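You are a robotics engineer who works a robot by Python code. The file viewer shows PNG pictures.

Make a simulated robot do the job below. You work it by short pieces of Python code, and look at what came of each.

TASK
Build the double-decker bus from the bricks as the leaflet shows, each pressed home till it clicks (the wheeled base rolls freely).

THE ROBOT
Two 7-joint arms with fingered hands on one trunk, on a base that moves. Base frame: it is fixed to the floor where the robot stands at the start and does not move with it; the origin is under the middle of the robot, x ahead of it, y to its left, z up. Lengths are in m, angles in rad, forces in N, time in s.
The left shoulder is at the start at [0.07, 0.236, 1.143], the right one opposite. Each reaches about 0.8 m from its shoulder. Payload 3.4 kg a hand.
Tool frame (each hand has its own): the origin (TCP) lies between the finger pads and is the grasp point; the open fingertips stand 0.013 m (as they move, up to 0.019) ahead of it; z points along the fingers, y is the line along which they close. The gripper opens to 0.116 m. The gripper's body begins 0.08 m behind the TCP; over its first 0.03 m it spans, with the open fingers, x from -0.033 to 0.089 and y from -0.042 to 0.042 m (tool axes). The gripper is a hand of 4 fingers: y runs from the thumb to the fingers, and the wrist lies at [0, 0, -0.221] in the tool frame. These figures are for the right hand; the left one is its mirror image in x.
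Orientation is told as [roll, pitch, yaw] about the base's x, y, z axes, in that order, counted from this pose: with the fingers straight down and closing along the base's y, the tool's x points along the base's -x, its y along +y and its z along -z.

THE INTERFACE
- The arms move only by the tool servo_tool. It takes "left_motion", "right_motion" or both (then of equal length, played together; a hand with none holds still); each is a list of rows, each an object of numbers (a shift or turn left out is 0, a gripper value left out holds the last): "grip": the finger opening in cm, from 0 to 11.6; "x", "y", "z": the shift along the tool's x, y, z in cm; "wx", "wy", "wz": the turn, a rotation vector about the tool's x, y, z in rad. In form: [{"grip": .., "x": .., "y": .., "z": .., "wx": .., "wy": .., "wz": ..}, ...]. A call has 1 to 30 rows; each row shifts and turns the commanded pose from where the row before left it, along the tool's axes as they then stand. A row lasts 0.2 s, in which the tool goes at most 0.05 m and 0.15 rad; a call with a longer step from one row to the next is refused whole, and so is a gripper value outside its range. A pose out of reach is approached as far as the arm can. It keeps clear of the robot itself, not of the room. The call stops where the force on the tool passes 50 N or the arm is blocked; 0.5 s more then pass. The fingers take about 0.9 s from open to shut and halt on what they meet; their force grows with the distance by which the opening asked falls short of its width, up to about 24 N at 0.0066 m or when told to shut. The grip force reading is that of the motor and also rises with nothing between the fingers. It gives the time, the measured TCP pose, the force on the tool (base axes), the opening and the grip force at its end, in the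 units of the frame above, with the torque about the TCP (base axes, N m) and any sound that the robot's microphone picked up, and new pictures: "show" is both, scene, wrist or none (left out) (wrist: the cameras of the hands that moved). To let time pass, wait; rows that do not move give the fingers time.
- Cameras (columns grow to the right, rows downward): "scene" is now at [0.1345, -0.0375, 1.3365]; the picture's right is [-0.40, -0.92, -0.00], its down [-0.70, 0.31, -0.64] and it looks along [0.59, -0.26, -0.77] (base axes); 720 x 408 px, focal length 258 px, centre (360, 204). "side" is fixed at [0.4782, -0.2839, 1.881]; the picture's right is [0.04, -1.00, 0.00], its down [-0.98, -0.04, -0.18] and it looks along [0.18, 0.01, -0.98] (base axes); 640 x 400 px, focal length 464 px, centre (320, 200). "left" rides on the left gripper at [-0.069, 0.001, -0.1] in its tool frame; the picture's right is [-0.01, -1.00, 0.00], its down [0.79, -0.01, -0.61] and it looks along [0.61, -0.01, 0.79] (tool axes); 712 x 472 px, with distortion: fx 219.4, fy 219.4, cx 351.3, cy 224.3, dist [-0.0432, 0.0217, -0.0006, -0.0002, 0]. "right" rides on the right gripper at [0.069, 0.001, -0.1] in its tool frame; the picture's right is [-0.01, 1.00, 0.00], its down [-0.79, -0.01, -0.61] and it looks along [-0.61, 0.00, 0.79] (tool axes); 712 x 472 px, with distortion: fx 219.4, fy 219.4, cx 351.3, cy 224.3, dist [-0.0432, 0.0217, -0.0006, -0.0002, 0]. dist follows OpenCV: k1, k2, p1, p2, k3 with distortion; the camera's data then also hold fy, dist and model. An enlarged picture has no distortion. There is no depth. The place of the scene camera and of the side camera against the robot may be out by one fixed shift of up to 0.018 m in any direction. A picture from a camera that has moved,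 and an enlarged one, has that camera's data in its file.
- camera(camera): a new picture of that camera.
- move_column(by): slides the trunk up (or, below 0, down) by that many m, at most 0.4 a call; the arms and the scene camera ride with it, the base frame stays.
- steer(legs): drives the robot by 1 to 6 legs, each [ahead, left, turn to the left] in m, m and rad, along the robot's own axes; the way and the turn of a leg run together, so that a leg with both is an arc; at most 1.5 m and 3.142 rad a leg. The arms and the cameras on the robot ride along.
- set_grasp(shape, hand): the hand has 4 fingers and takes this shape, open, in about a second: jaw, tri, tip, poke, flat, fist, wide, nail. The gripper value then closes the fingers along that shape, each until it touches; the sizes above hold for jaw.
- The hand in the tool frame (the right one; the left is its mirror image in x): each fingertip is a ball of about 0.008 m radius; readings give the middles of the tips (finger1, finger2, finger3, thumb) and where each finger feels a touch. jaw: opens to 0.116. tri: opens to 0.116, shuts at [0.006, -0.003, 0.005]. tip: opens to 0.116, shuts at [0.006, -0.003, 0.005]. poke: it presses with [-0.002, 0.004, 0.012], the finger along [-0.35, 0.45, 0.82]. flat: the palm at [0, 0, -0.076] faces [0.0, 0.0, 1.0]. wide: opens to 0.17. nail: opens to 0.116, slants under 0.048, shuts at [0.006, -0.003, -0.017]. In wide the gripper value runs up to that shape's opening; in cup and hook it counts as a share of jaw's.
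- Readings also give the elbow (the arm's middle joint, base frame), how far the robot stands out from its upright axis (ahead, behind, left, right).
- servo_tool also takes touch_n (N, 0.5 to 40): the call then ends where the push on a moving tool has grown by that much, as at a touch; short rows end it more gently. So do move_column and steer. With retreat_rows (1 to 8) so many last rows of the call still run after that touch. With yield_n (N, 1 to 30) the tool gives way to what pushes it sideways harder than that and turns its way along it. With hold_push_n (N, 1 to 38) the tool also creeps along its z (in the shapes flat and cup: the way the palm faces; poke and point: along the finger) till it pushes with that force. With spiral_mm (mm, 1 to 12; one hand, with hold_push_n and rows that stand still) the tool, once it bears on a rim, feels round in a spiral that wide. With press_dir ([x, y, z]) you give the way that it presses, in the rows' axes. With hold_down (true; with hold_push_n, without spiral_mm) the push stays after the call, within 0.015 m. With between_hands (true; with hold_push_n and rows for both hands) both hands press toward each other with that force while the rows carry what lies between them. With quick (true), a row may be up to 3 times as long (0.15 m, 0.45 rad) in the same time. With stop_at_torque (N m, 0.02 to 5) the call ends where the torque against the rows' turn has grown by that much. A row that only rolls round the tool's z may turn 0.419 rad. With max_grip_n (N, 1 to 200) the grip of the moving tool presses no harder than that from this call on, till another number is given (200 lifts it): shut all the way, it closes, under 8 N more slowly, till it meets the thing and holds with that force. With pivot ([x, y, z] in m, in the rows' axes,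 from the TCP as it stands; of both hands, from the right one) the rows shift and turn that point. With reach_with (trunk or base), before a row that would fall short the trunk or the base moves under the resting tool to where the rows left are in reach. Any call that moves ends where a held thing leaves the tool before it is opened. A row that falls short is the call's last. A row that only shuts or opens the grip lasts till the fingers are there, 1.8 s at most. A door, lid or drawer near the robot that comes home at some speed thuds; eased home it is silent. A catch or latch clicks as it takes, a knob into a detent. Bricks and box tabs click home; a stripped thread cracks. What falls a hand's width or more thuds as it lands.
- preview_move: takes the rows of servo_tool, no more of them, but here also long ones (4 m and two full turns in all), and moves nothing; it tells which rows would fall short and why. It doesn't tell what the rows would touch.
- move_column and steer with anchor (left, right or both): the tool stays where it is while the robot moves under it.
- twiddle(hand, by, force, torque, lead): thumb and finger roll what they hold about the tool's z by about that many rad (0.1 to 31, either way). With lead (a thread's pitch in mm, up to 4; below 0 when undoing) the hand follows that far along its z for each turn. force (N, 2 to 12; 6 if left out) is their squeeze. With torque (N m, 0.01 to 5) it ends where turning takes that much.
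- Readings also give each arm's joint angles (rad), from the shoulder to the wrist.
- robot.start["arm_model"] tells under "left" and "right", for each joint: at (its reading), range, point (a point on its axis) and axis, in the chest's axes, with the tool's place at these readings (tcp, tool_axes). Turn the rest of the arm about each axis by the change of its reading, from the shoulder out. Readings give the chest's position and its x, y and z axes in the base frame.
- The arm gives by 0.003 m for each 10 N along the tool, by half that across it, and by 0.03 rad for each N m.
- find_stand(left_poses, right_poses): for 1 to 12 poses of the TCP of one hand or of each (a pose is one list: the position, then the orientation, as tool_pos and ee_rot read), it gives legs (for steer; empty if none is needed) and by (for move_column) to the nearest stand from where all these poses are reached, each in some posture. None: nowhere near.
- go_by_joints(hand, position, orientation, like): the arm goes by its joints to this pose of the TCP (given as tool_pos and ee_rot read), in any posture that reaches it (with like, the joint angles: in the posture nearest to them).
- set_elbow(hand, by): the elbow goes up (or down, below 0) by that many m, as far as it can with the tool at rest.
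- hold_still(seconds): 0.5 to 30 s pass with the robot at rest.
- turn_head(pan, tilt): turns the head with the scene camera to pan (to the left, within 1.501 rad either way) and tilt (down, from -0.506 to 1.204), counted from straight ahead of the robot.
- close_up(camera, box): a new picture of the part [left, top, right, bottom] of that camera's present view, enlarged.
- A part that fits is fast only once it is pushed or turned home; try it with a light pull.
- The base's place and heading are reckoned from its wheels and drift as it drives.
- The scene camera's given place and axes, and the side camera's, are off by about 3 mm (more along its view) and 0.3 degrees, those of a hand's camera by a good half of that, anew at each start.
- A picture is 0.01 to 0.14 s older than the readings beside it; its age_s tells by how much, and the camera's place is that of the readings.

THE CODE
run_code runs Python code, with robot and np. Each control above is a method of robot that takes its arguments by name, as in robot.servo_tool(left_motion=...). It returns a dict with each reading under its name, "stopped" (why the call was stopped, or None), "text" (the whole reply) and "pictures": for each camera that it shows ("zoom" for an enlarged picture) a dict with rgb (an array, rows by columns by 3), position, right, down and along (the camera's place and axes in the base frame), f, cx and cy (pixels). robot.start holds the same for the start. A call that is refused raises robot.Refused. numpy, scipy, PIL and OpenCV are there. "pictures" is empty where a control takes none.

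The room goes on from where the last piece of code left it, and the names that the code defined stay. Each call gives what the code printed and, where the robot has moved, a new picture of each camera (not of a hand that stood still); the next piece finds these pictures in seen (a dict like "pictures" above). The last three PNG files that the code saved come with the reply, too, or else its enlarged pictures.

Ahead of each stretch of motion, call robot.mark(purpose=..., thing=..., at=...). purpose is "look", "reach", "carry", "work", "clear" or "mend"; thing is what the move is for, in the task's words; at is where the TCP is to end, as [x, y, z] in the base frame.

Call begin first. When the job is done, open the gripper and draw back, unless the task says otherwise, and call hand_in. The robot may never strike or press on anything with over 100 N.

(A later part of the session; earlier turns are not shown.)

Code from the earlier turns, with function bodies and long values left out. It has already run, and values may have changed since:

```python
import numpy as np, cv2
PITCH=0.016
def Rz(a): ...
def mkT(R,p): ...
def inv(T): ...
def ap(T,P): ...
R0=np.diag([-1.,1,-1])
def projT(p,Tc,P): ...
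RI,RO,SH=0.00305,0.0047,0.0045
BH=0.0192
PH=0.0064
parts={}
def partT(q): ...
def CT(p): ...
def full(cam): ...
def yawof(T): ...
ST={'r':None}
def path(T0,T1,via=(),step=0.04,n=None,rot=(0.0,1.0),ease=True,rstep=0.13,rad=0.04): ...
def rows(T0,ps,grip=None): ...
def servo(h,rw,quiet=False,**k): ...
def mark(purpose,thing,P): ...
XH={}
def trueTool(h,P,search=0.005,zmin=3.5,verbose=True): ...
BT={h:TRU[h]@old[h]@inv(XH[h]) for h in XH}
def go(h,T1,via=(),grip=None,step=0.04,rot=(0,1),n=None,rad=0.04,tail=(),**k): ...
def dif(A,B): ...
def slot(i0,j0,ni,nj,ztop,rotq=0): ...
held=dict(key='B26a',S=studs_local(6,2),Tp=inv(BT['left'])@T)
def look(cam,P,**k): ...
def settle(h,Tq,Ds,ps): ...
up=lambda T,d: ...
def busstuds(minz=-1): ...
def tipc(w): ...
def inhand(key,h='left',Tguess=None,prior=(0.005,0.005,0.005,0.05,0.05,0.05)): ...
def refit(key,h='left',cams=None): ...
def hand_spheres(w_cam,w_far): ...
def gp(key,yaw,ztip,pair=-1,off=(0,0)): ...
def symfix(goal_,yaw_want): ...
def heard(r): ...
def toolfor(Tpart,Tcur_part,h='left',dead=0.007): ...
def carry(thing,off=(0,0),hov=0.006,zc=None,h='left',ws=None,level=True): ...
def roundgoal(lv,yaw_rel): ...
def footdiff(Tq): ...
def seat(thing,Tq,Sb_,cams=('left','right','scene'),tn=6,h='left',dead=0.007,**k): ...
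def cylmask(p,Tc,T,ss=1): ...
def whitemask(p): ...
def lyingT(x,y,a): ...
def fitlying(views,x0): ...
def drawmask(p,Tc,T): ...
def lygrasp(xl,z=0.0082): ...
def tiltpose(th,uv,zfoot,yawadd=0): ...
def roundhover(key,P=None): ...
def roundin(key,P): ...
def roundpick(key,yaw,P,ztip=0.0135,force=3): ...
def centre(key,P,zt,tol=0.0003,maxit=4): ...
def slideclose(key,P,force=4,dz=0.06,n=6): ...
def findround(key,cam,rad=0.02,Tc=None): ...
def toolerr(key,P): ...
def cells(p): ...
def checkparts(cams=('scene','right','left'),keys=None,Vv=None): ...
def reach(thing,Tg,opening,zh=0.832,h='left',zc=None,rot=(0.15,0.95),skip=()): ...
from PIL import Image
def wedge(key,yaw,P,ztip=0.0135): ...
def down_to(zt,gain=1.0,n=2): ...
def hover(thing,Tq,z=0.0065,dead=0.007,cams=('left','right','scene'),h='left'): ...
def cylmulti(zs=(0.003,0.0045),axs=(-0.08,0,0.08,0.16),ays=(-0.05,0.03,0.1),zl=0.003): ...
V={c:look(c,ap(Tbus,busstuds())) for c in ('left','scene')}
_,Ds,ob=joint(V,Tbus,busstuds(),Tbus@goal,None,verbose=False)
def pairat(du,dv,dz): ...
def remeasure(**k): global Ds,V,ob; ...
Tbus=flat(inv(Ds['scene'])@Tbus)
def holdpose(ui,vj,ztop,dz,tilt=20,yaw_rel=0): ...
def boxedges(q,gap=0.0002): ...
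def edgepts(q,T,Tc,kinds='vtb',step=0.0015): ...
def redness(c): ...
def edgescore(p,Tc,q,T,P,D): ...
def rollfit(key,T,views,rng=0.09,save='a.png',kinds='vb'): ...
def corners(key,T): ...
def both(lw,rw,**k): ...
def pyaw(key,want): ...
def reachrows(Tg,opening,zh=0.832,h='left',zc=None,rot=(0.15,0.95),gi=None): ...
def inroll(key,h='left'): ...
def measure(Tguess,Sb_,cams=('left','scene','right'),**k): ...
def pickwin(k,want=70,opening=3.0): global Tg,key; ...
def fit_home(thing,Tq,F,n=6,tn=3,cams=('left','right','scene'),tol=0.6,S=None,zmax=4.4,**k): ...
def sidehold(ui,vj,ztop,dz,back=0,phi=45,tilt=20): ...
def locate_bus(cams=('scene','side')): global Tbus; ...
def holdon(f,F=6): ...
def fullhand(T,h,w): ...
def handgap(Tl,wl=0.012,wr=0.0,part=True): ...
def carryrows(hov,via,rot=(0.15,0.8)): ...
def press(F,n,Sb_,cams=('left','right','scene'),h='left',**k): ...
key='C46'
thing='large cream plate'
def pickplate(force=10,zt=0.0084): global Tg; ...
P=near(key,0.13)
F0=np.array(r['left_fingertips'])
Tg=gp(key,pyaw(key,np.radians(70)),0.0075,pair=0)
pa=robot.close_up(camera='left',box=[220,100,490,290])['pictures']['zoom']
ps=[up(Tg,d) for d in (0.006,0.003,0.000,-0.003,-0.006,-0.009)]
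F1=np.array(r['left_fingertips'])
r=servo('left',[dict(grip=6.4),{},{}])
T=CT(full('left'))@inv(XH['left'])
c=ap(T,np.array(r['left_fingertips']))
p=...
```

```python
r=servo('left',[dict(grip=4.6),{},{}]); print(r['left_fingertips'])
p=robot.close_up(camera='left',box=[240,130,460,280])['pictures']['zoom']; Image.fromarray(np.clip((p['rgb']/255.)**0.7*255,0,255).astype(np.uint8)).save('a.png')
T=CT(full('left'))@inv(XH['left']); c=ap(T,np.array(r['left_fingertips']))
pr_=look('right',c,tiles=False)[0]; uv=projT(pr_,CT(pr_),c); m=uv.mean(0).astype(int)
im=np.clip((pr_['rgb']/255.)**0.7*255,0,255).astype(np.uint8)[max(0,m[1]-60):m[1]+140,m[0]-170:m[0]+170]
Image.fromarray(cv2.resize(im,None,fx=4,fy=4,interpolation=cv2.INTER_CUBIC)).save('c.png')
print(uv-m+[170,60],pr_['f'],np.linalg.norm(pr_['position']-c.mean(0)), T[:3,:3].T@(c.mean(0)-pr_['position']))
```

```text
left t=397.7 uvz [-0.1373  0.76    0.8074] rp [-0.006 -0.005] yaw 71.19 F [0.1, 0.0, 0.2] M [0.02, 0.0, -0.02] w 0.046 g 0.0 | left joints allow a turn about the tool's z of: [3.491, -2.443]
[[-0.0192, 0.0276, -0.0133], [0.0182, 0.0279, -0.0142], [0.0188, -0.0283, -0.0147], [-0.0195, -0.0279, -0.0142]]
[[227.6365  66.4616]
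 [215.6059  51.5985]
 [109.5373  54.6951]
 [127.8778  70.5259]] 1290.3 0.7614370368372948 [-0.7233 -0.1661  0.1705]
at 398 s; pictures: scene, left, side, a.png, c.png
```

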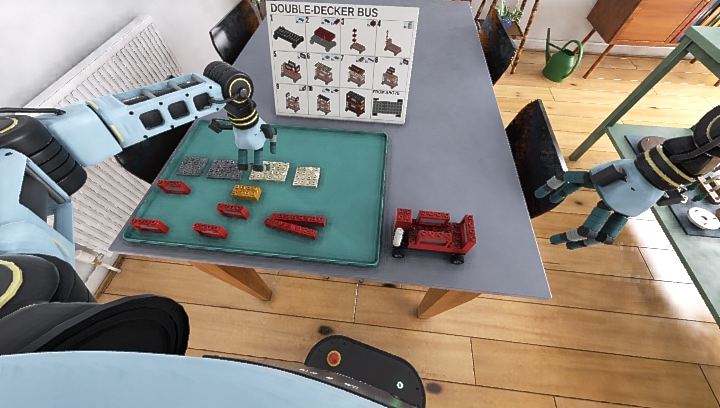

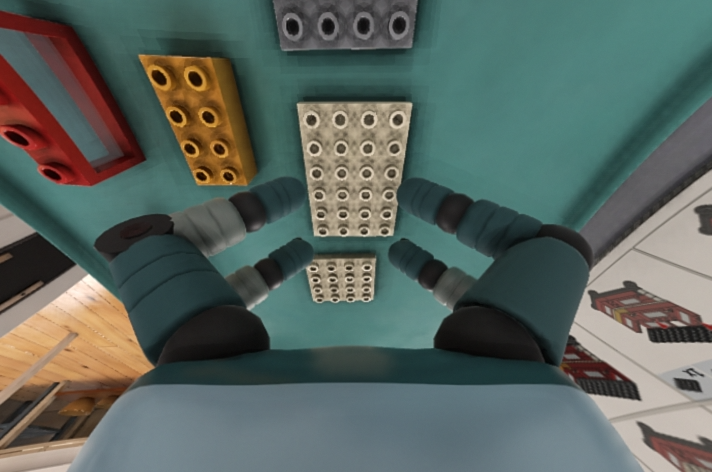

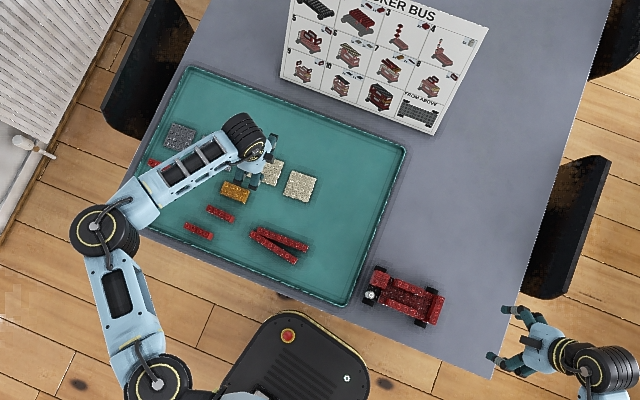

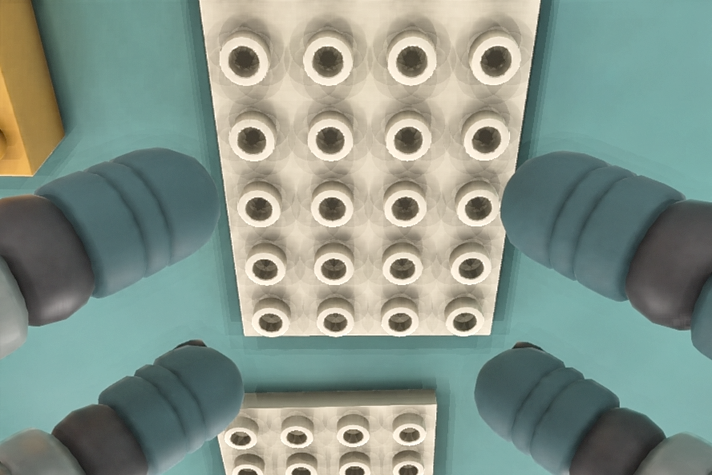

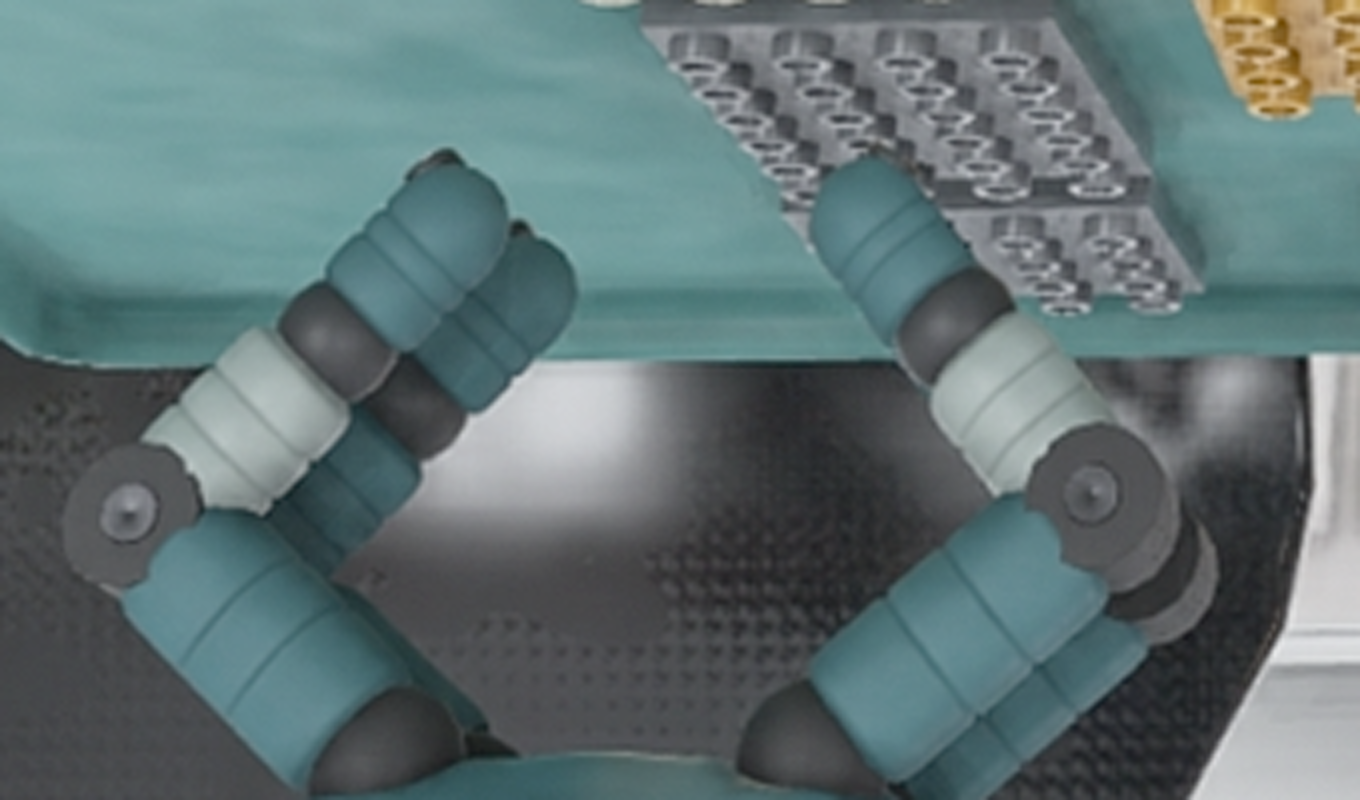

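```python
BT['left']=trueTool('left',P,search=0.005,verbose=False); refit(key)
def nailpose(key,zt,offx=-0.008,want=70):
    q=parts[key]; R=Rz(pyaw(key,np.radians(want)))@R0
    return mkT(R,np.array([q['x'],q['y'],q['z']])+R@[offx,0,0]-R@[0,0,zt])   # zt: tool z of the stud tops
Tg=nailpose(key,-0.007)
mark('reach',thing,Tg[:3,3])
r=go('left',up(Tg,0.008),via=[up(Tg,0.02)[:3,3]],step=0.015,rad=0.008,rot=(0,0.5),grip={0:5.2}); print(r['left_fingertips'])
BT['left']=trueTool('left',P,search=0.004,verbose=False); print(dif(Tg,BT['left']))
ps=[up(Tg,d) for d in (0.005,0.003,0.0015,0,-0.001,-0.002)]
r=servo('left',rows(BT['left'],ps),touch_n=4); print(r['left_fingertips'])
BT['left']=trueTool('left',P,search=0.004,verbose=False); print(dif(Tg,BT['left']))
inhand(key); print(held['Tp'][:3,3]*1000,held['Tp'][:3,2])
p=robot.close_up(camera='left',box=[230,120,480,290])['pictures']['zoom']; Image.fromarray(p['rgb']).save('a.png')
```

```text
refit C46 24 0.1 [ 0.33  0.62 -0.99  1.89 -0.61  1.6 ]
left t=398.8 uvz [-0.1448  0.7605  0.7787] rp [ 0.035 -0.008] yaw 71.19 F [-0.6, 0.0, -1.0] M [0.01, -0.01, 0.0] w 0.0516 g 0.0 | left joints allow a turn about the tool's z of: [3.491, -2.443]
[[-0.0183, 0.0302, -0.0112], [0.0194, 0.032, -0.0108], [0.0193, -0.0321, -0.0114], [-0.0183, -0.0324, -0.0104]]
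[ 0.86  0.65 -8.97 -0.64 -0.11  0.6 ]
left t=400.9 uvz [-0.1463  0.7605  0.7708] rp [ 0.022 -0.009] yaw 72.28 F [0.7, -0.6, 1.5] M [-0.04, -0.03, 0.01] w 0.0516 g 0.0 | left_touch: [-, [0.0182, 0.0292, -0.0037], [0.0173, -0.0282, -0.0058], -] ; left joints allow a turn about the tool's z of: [3.491, -2.443] ; stopped in row 6 (left hand): the force on the tool changed by as much as was asked; the commanded pose now lies on the row's line, as far along as the tool got
[[-0.0183, 0.0302, -0.0112], [0.0194, 0.032, -0.0108], [0.0193, -0.0321, -0.0114], [-0.0183, -0.0324, -0.0104]]
[-0.38 -0.3  -0.78 -0.19 -0.1  -0.34]
inhand 20 0.13 [ 0.05 -0.18 -0.76  1.29 -0.49 -0.11]
[ 8.4191  0.5424 -5.4738] [-0.0106  0.0258 -0.9996]
at 401 s; pictures: scene, left, side, a.png
```

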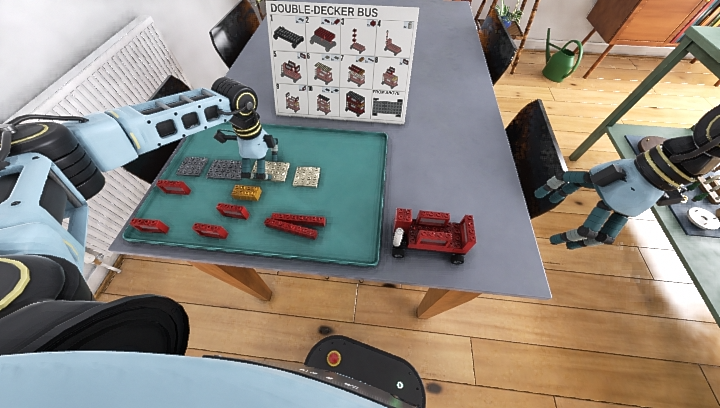

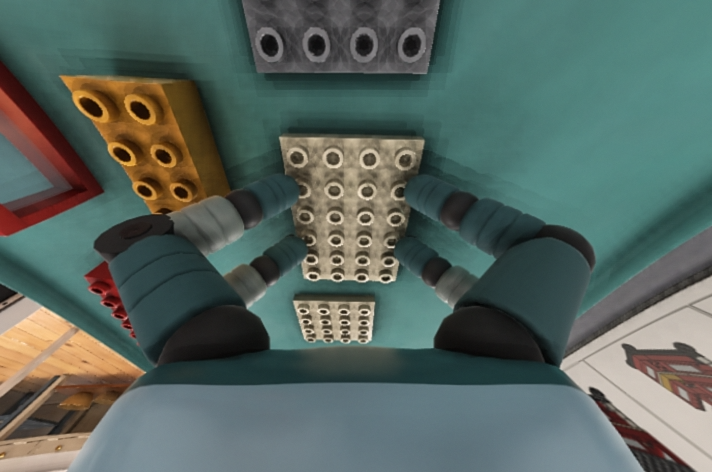

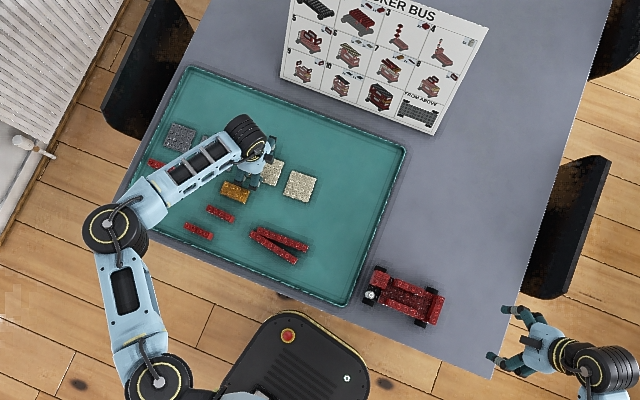

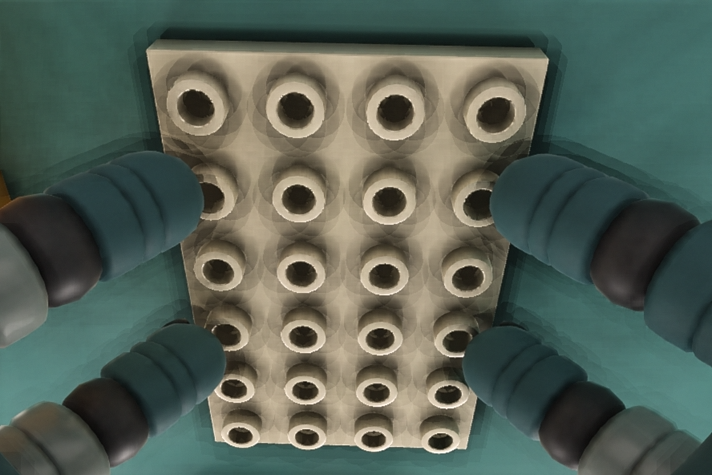

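```python
def byplate(key,guess=None):
    inhand(key,Tguess=BT['left']@held['Tp'] if guess is None else guess)
    BT['left']=partT(parts[key])@inv(held['Tp']); print('plate in tool',held['Tp'][:3,3]*1000,held['Tp'][:3,2],'err',dif(Tg,BT['left']))
byplate(key)
r=servo('left',rows(BT['left'],[up(Tg,0.0005),up(Tg,-0.001),up(Tg,-0.002)])); print(r['left_fingertips'])
BT['left']=Tg.copy(); byplate(key,partT(parts[key]))
```

```text
inhand 20 0.13 [-0.04  0.01  0.03  0.02  0.02 -0.01]
plate in tool [ 8.3767  0.5376 -5.5039] [-0.0102  0.0262 -0.9996] err [-0.44 -0.33 -1.57 -1.5  -0.58 -0.46]
left t=401.7 uvz [-0.1464  0.7604  0.7697] rp [-0.003  0.008] yaw 71.76 F [-0.5, 0.1, 6.7] M [-0.02, 0.07, -0.01] w 0.0515 g 0.0 | left_touch: [[-0.0171, 0.0275, -0.0067], [0.0179, 0.0283, -0.0058], [0.0188, -0.0272, -0.0063], [-0.017, -0.0275, -0.0058]] ; left joints allow a turn about the tool's z of: [3.491, -2.443]
[[-0.0183, 0.0302, -0.0112], [0.0194, 0.032, -0.0108], [0.0193, -0.0321, -0.0114], [-0.0183, -0.0324, -0.0104]]
inhand 20 0.13 [ 0.24 -0.17 -0.51 -0.1   0.35 -0.06]
plate in tool [ 8.2419  0.1719 -6.4877] [ 0.0061 -0.0018 -1.    ] err [-0.2  -0.17 -0.46  0.1   0.35 -0.06]
at 402 s; pictures: scene, side, 2188_zoom.png, 2191_zoom.png, 2192_zoom.png
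```

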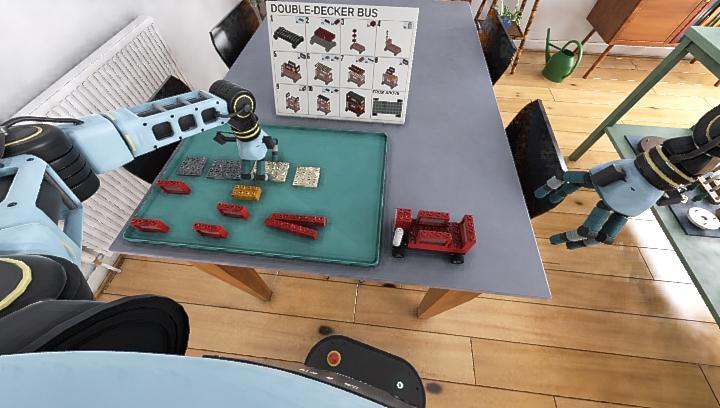

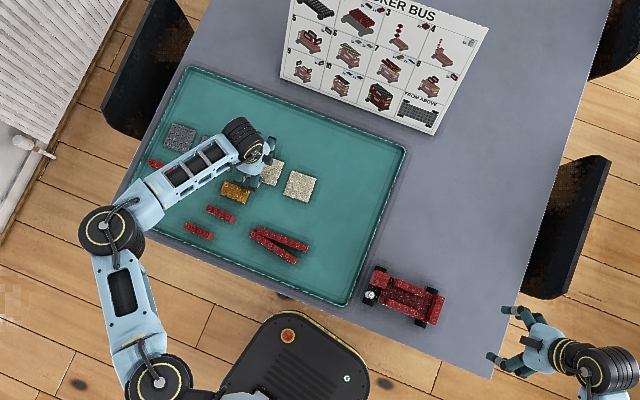

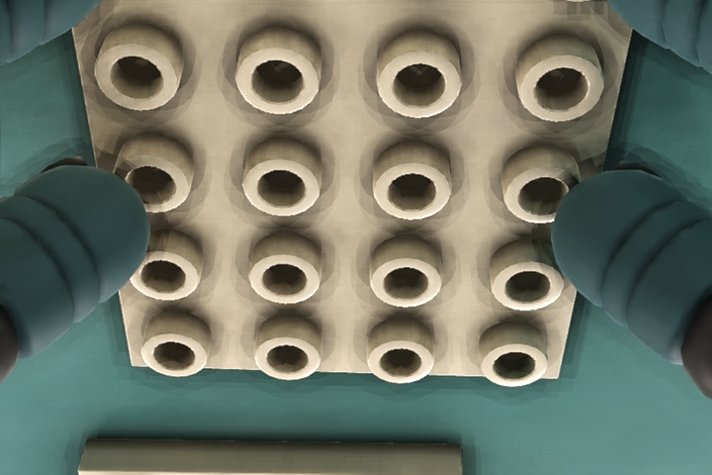

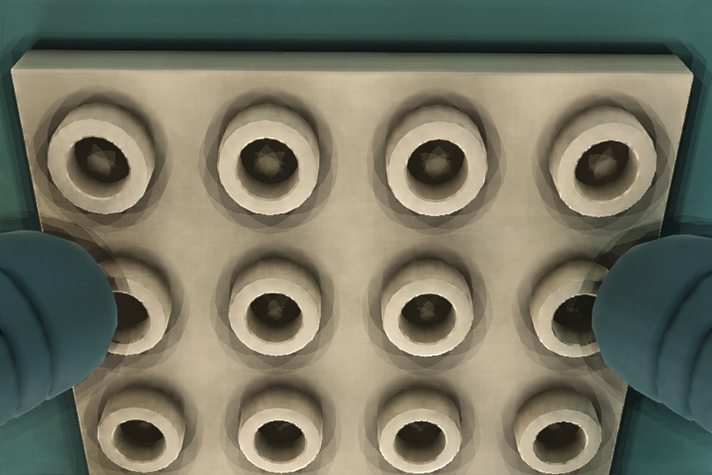

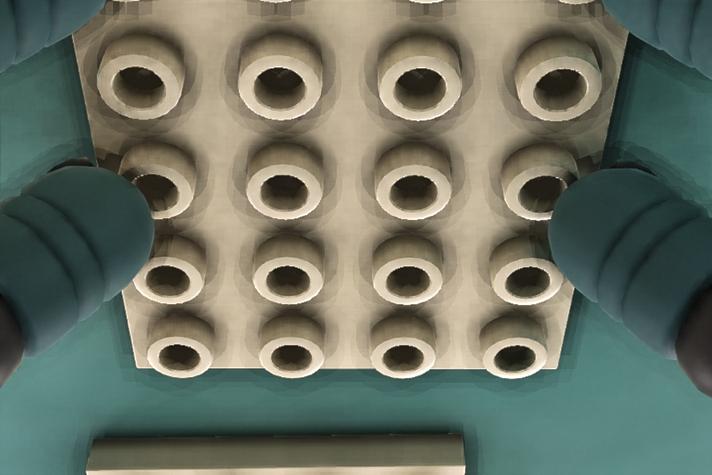

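```python
r=servo('left',[dict(grip=4.0),{},{},{}],max_grip_n=8); print(r['left_fingertips'])
byplate(key,partT(parts[key]))
p=robot.close_up(camera='left',box=[280,150,430,280])['pictures']['zoom']; Image.fromarray(p['rgb']).save('a.png')
```

```text
left t=402.7 uvz [-0.1464  0.7603  0.7699] rp [-0.005  0.008] yaw 71.76 F [-0.9, 0.1, 7.8] M [-0.06, 0.03, -0.02] w 0.0492 g 8.4 | left_touch: [[-0.0155, 0.0272, -0.0042], [0.0173, 0.0279, -0.0037], [0.0169, -0.028, -0.0041], [-0.016, -0.0272, -0.0037]] ; left joints allow a turn about the tool's z of: [3.491, -2.443]
[[-0.0192, 0.0275, -0.0125], [0.0192, 0.0295, -0.0138], [0.0187, -0.0292, -0.0128], [-0.0189, -0.0294, -0.0133]]
inhand 18 0.15 [ 0.05  0.19 -0.22 -0.05  0.02  0.01]
plate in tool [ 8.29   -0.0192 -6.2674] [ 0.0064 -0.0027 -1.    ] err [-0.25  0.01 -0.68  0.15  0.37 -0.05]
at 403 s; pictures: scene, side, a.png
```

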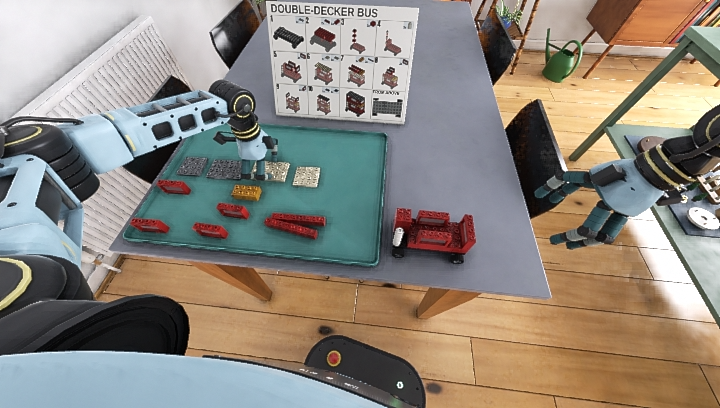

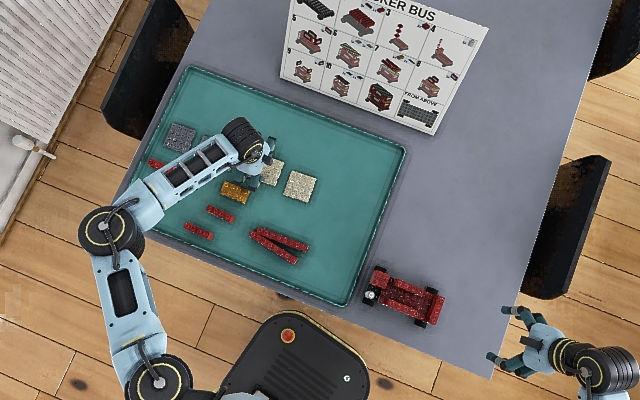

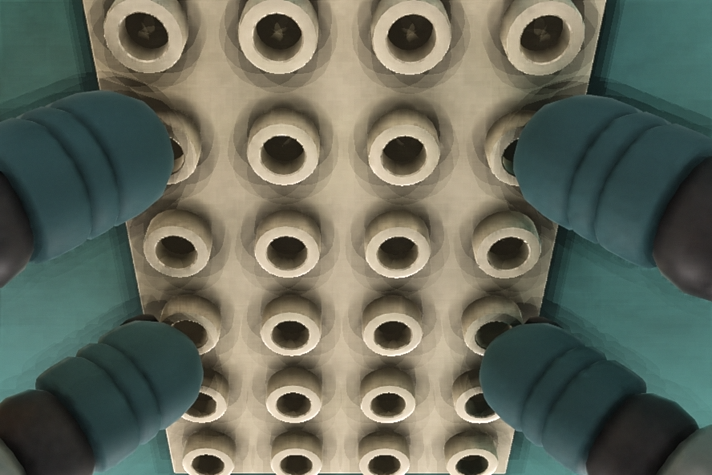

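```python
mark('carry',thing,ap(Tbus,[-0.032,0,3*BH+PH]))
r=servo('left',[dict(z=-0.4),dict(z=-0.5),dict(z=-0.4)]); print(r['left_fingertips'])
BT['left']=CT(full('left'))@inv(XH['left'])
inhand(key,Tguess=BT['left']@held['Tp']); print(held['Tp'][:3,3]*1000,held['Tp'][:3,2])
p=robot.close_up(camera='left',box=[230,120,480,290])['pictures']['zoom']; Image.fromarray(p['rgb']).save('a.png')
```

```text
left t=403.8 uvz [-0.1466  0.7593  0.7787] rp [-0.002  0.007] yaw 71.71 F [0.2, -0.1, 0.4] M [0.01, 0.0, -0.02] w 0.0492 g 7.3 | left_touch: [[-0.0159, 0.0285, -0.0047], [0.0171, 0.0291, -0.0038], [0.0169, -0.0288, -0.0037], [-0.0153, -0.0269, -0.0036]] ; left joints allow a turn about the tool's z of: [3.491, -2.443]
[[-0.0192, 0.0275, -0.0125], [0.0192, 0.0295, -0.0138], [0.0187, -0.0292, -0.0128], [-0.0189, -0.0294, -0.0133]]
inhand 18 0.15 [-0.01 -0.04 -0.05  0.04 -0.03 -0.01]
[ 8.2767  0.0214 -6.2179] [ 0.006 -0.002 -1.   ]
at 404 s; pictures: scene, left, side, a.png
```

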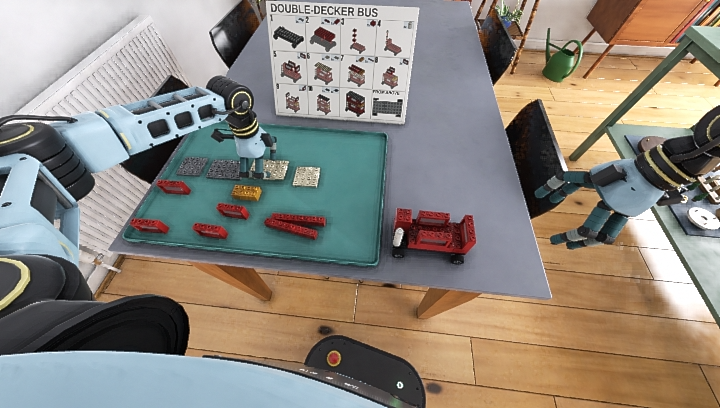

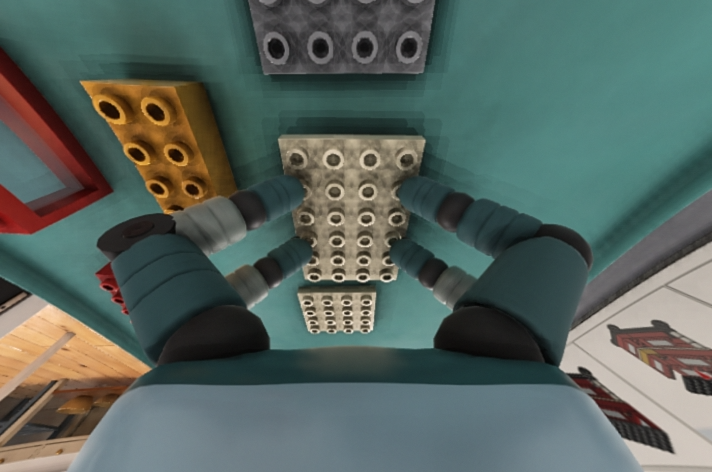

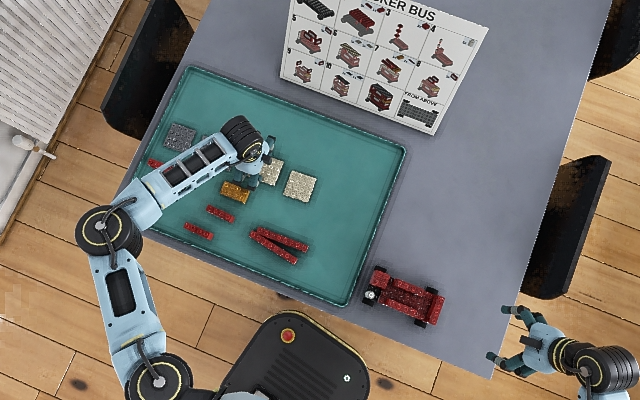

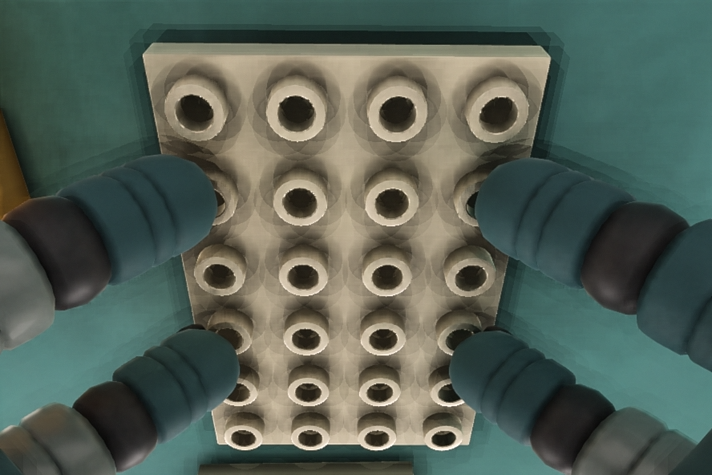

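```python
_hs=hand_spheres
def hand_spheres(w_cam,w_far):
    if ST['r'].get('left_shape')!='nail' or HS.get('jaw'): return _hs(w_cam,w_far)
    out={}
    for nm,x,s,w in (('f1',-0.019,1,w_cam),('th',-0.019,-1,w_cam),('f2',0.019,1,w_far),('f3',0.019,-1,w_far)):
        y=w/2+0.008; z=np.interp(y,[0.005,0.028,0.032,0.04,0.066],[-0.017,-0.014,-0.011,-0.002,0.005]); th=np.radians(np.interp(y,[0.005,0.028,0.04,0.066],[58,42,25,0]))
        a=np.array([y,z]); k=a+0.051*np.array([np.sin(th),-np.cos(th)]); b=np.array([0.024,-0.088])
        pts=[(*(a+(k-a)*f),0.008+0.002*f) for f in np.linspace(0,1,16)]+[(*(k+(b-k)*f),0.011) for f in np.linspace(0,1,14)]+[(y,z+0.008,0.002)]*2
        out[nm]=np.array([[x,s*p[0],p[1],p[2]] for p in pts])
    return out
HS={}
def freestuds(i0,j0,ni,nj):
    S=busstuds(); i=np.round(S[:,0]/PITCH+4.5); j=np.round(S[:,1]/PITCH+1.5)
    return S[~((i>=i0)&(i<i0+ni)&(j>=j0)&(j<j0+nj))]
print(locate_bus())
goal=symfix(slot(0,0,6,4,3*BH+PH),np.radians(70))
Th=Tbus@goal@inv(held['Tp']); print(np.degrees(yawof(Th)))
Tp_=carry(thing,(0,0),hov=0.005,level=False)
S=freestuds(0,0,6,4); Tq=measure(Tp_,S)
print(ST['r']['left_grasp_force'])
ims=[V[c][0]['rgb'] for c in ('right','scene')]
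Image.fromarray(np.vstack([cv2.copyMakeBorder(im,0,0,0,720-im.shape[1],cv2.BORDER_CONSTANT) for im in ims])).save('a.png')
```

```text
bus scene 31 0.14 peak 18.4/10.0 [0.2911 0.5968 0.7971] [ 0.02  0.03  0.22 -0.08 -0.01 -0.01]
bus side 34 0.17 peak 16.9/9.9 [0.2911 0.5968 0.7972] [-0.01  0.08  0.31  0.01  0.02  0.  ]
True
70.19479529657843
tilt [ 0.11  0.34 -0.  ]
path clearance (np.float64(0.0059908263203000715), '@W5', 13, 14)
left t=407.2 uvz [0.2537 0.5945 0.865 ] rp [0.001 0.001] yaw 70.16 F [0.2, -0.1, -1.5] M [0.0, -0.02, 0.02] w 0.0492 g 8.2 | left_touch: [[-0.0153, 0.0279, -0.0039], [0.0168, 0.0285, -0.0042], [0.0171, -0.0286, -0.0041], [-0.0149, -0.0288, -0.0036]] ; left joints allow a turn about the tool's z of: [4.538, -1.571]
 left/b n=4 e=0.11 left/p n=20 e=0.26 scene/b n=11 e=0.33 scene/p n=8 e=0.09 right/b n=14 e=0.19 right/p n=16 e=0.08  sd [0.1  0.1  0.11 0.09 0.07 0.06]
rel(bus axes) [ 4.51 -2.77 10.28 -0.42  0.17 -0.06]
8.2
at 407 s; pictures: scene, left, side, a.png
```

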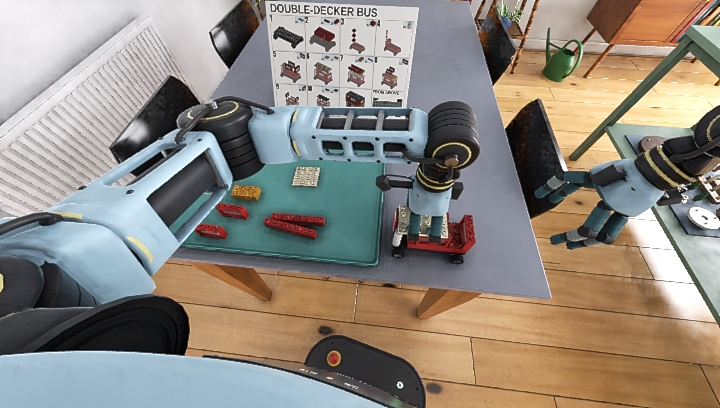

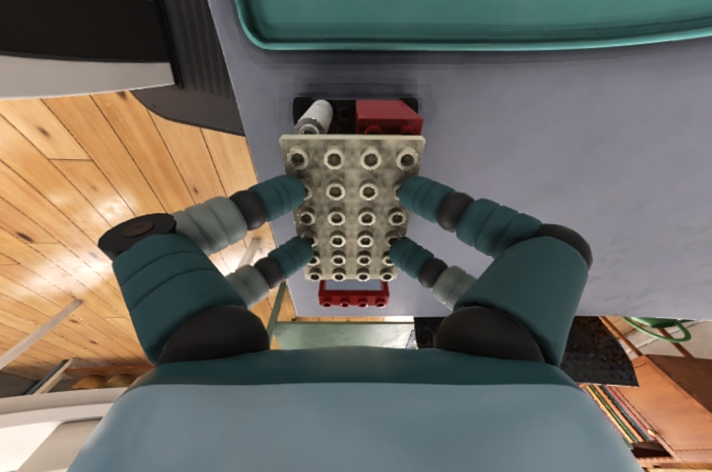

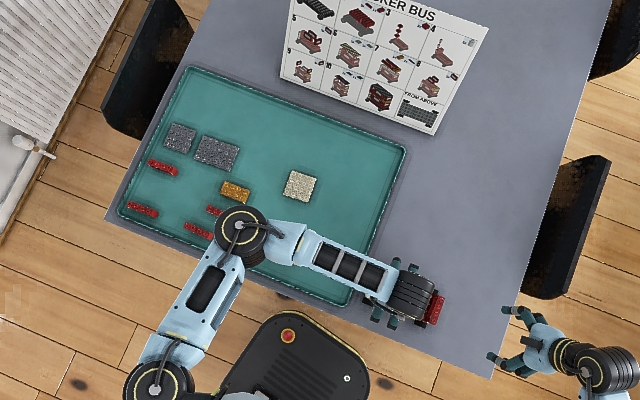

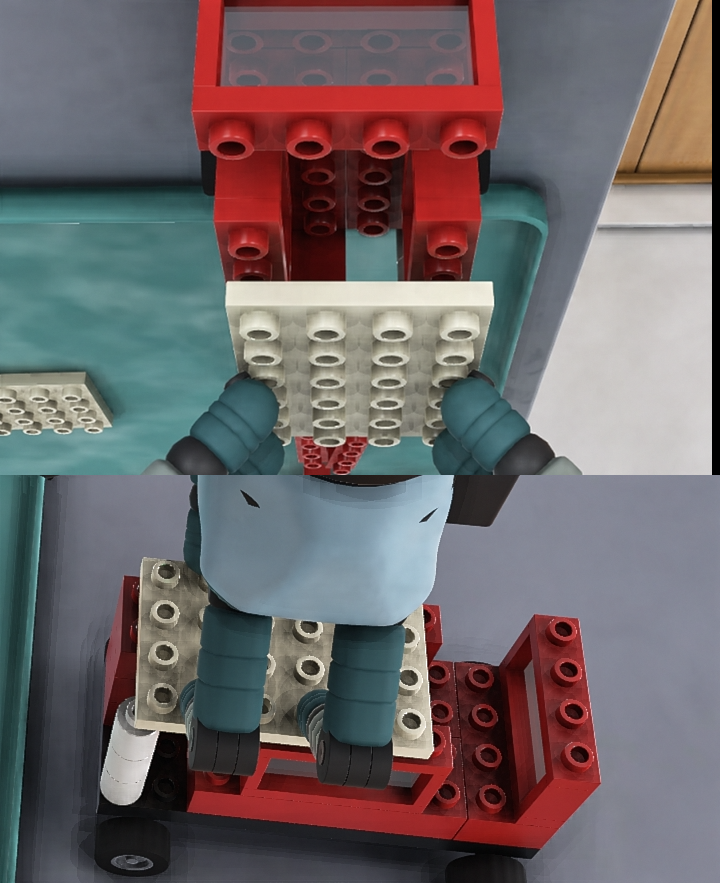

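```python
def hover(thing,Tq,S,z=0.0065,dead=0.003,cams=('left','right','scene'),h='left'):
    settle(h,Tq,Ds,V[h]); Tseat=toolfor(Tbus@goal,Tq,dead=dead)
    mark('work',thing,Tseat[:3,3])
    r=servo(h,rows(BT[h],path(BT[h],up(Tseat,z),n=2)),quiet=True)
    return measure(up(Tbus@goal,z),S,cams=cams)
Tq=hover(thing,Tq,S)
d=footdiff(Tq)
if np.hypot(d[0],d[1])<2:
    Tq,d,r=seat(thing,Tq,S,tn=4,dead=0.002); print(d)
ims=[V[c][0]['rgb'] for c in ('right','scene')]
Image.fromarray(np.vstack([cv2.copyMakeBorder(im,0,0,0,720-im.shape[1],cv2.BORDER_CONSTANT) for im in ims])).save('a.png')
```

```text
left/b n=4 e=0.18 left/p n=20 e=0.33 right/b n=14 e=0.27 right/p n=16 e=0.07 scene/b n=13 e=0.28 scene/p n=10 e=0.12  sd [0.09 0.1  0.11 0.09 0.07 0.06]
rel(bus axes) [-2.08  0.1   6.53 -0.35  0.2  -0.05]
at 409 s; pictures: scene, left, side, a.png
```

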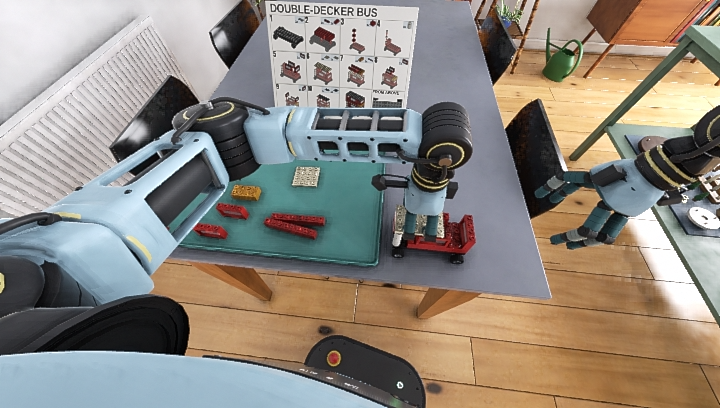

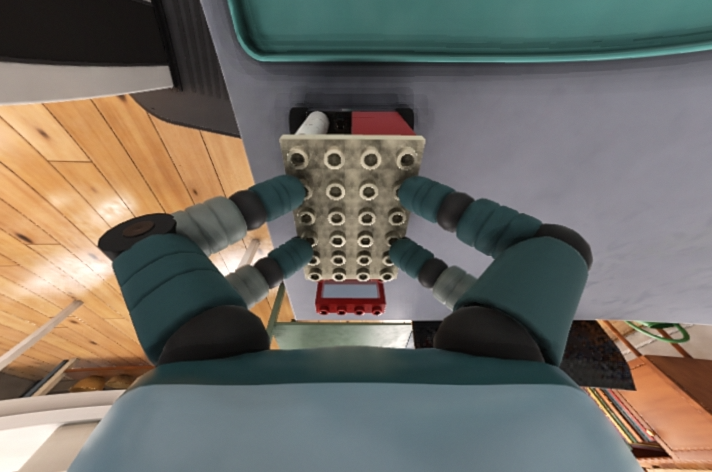

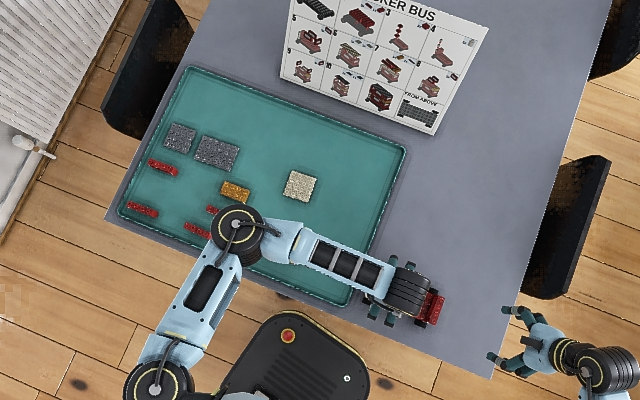

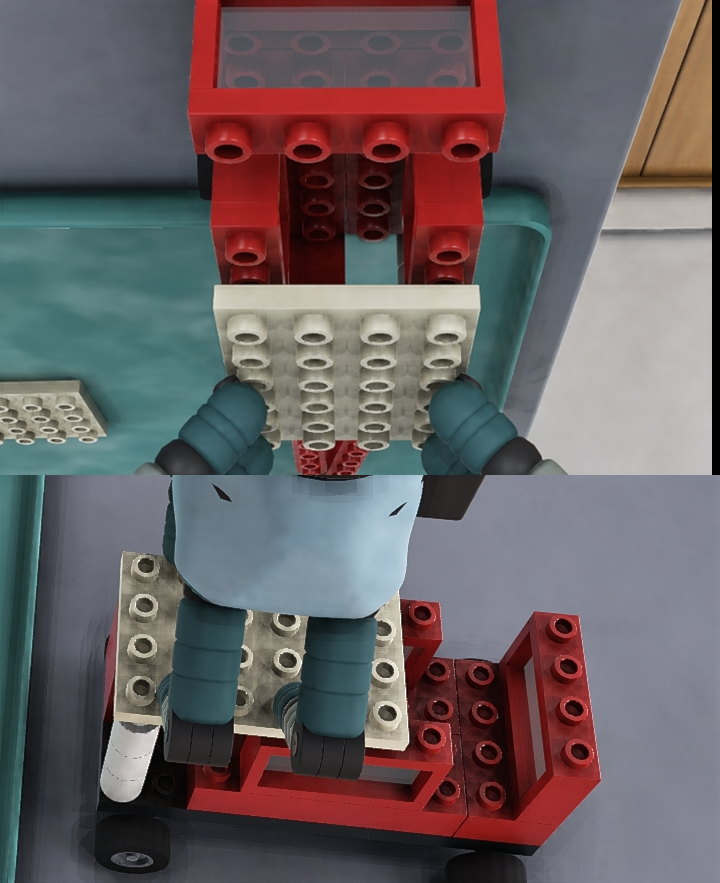

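```python
import inspect
print(key,thing,len(S),dif(Tq,goal) if False else '')
```

```text
C46 large cream plate 16
at 409 s; pictures: none, as the robot has not moved
```

```python
Tq,d,r=seat(thing,Tq,S,tn=4,dead=0.002)
print(d, r['left_fingertips'], r['left_grasp_force'])
```

```text
touch [-1.4, 1.2, 1.9] [0.05, 0.12, -0.01] []
 left/b n=4 e=0.13 left/p n=20 e=0.32 right/b n=14 e=0.17 right/p n=16 e=0.10 scene/b n=13 e=0.31 scene/p n=10 e=0.07  sd [0.09 0.1  0.11 0.09 0.07 0.06]
rel(bus axes) [ 0.46  0.66  4.01 -0.09 -0.07 -0.05]
[ 0.48  0.64  4.01 -0.09 -0.07 -0.05] [[-0.0192, 0.0275, -0.0125], [0.0192, 0.0295, -0.0138], [0.0187, -0.0292, -0.0128], [-0.0189, -0.0294, -0.0133]] 7.6
at 411 s; pictures: scene, side, 2232_zoom.png, 2234_zoom.png, 2236_zoom.png
```

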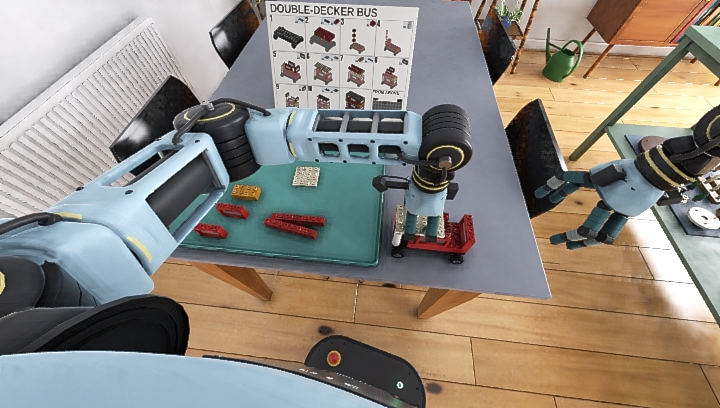

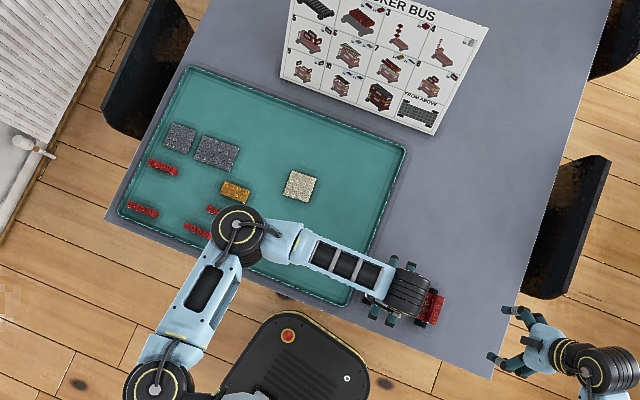

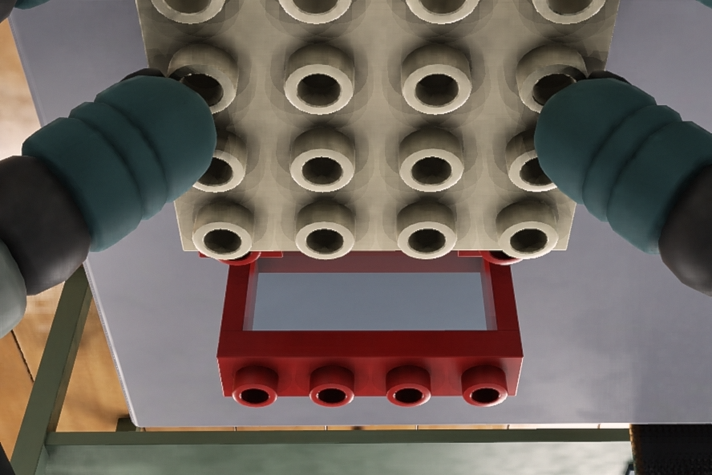

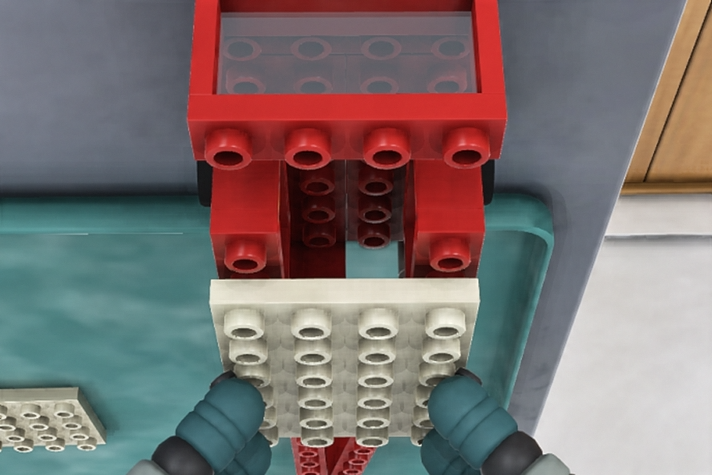

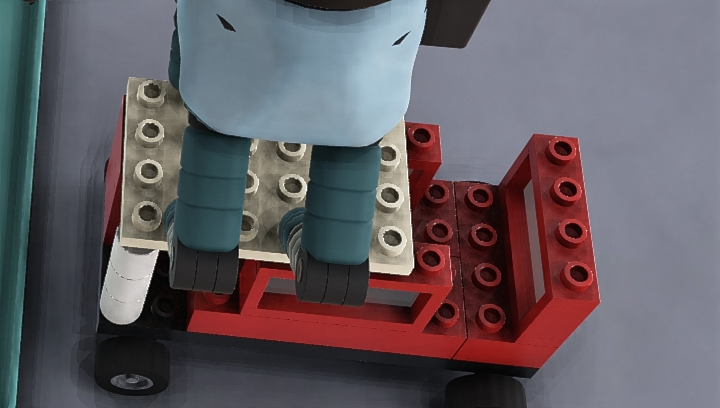

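```python
Tq,d,r=seat(thing,Tq,S,tn=4,dead=0.002)
print(d, r['left_fingertips'], r['left_grasp_force'])
```

```text
touch [0.1, -0.7, 1.9] [0.05, 0.01, 0.0] []
 left/b n=4 e=0.14 left/p n=20 e=0.28 right/b n=14 e=0.17 right/p n=16 e=0.10 scene/b n=13 e=0.30 scene/p n=10 e=0.14  sd [0.09 0.1  0.1  0.09 0.07 0.06]
rel(bus axes) [ 0.47  0.5   3.89 -0.05 -0.12 -0.05]
[ 0.5   0.49  3.89 -0.05 -0.12 -0.05] [[-0.0192, 0.0275, -0.0125], [0.0192, 0.0295, -0.0138], [0.0187, -0.0292, -0.0128], [-0.0189, -0.0294, -0.0133]] 8.1
at 412 s; pictures: scene, side, 2241_zoom.png, 2243_zoom.png, 2245_zoom.png
```

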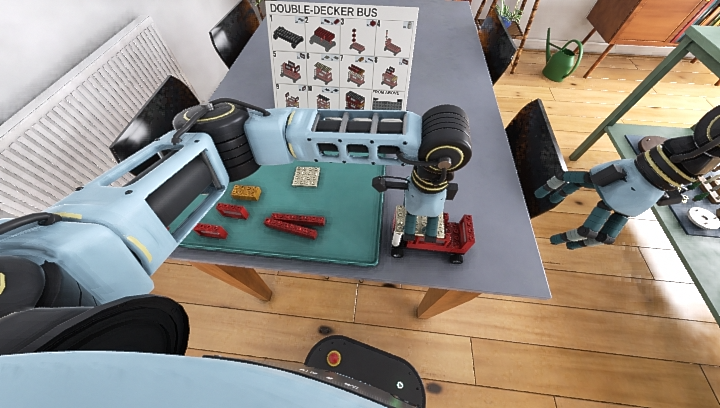

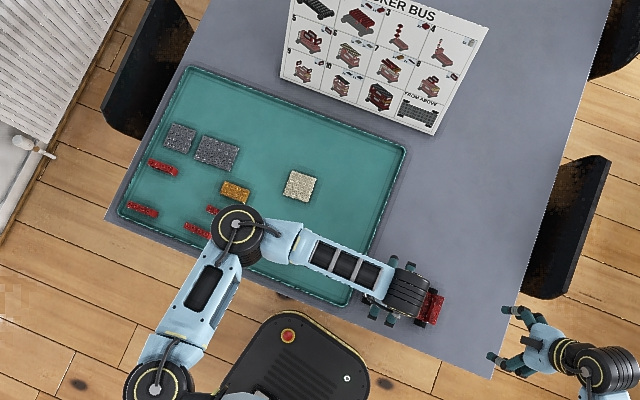

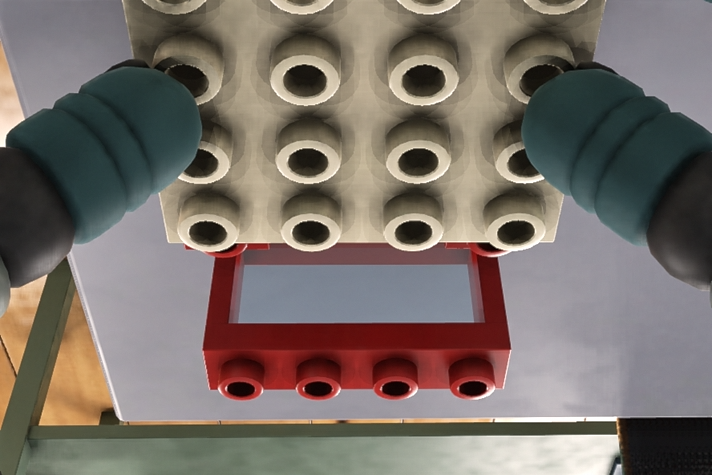

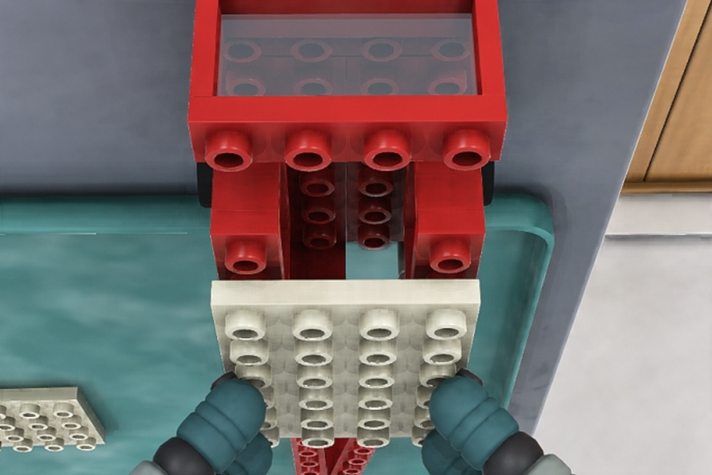

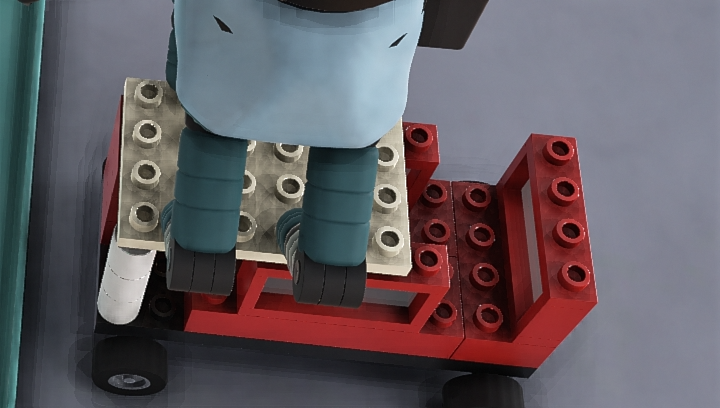

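```python
Tq,d,r=press(14,4,S)
print(d, r['left_fingertips'], r['left_grasp_force'], heard(r))
```

```text
left t=413.0 uvz [0.248  0.5972 0.8581] rp [-0.013  0.01 ] yaw 70.10 F [1.5, -0.1, 12.9] M [-0.01, -0.02, 0.02] w 0.0489 g 8.3 | left_touch: [[-0.0157, 0.0265, -0.0054], [0.0171, 0.0274, -0.0044], [0.0171, -0.0294, -0.0039], [-0.0155, -0.029, -0.0042]] ; left joints allow a turn about the tool's z of: [4.538, -1.571]
 left/b n=4 e=0.12 left/p n=20 e=0.32 right/b n=14 e=0.19 right/p n=16 e=0.11 scene/b n=13 e=0.33 scene/p n=10 e=0.11  sd [0.09 0.1  0.11 0.09 0.07 0.06]
rel(bus axes) [ 0.43  0.4   4.01 -0.03 -0.05 -0.07]
[ 0.44  0.39  4.01 -0.03 -0.05 -0.07] [[-0.0195, 0.0276, -0.0128], [0.0189, 0.0279, -0.0133], [0.0187, -0.0292, -0.0128], [-0.0189, -0.0294, -0.0133]] 8.3 []
at 413 s; pictures: scene, side, 2250_zoom.png, 2252_zoom.png, 2254_zoom.png
```

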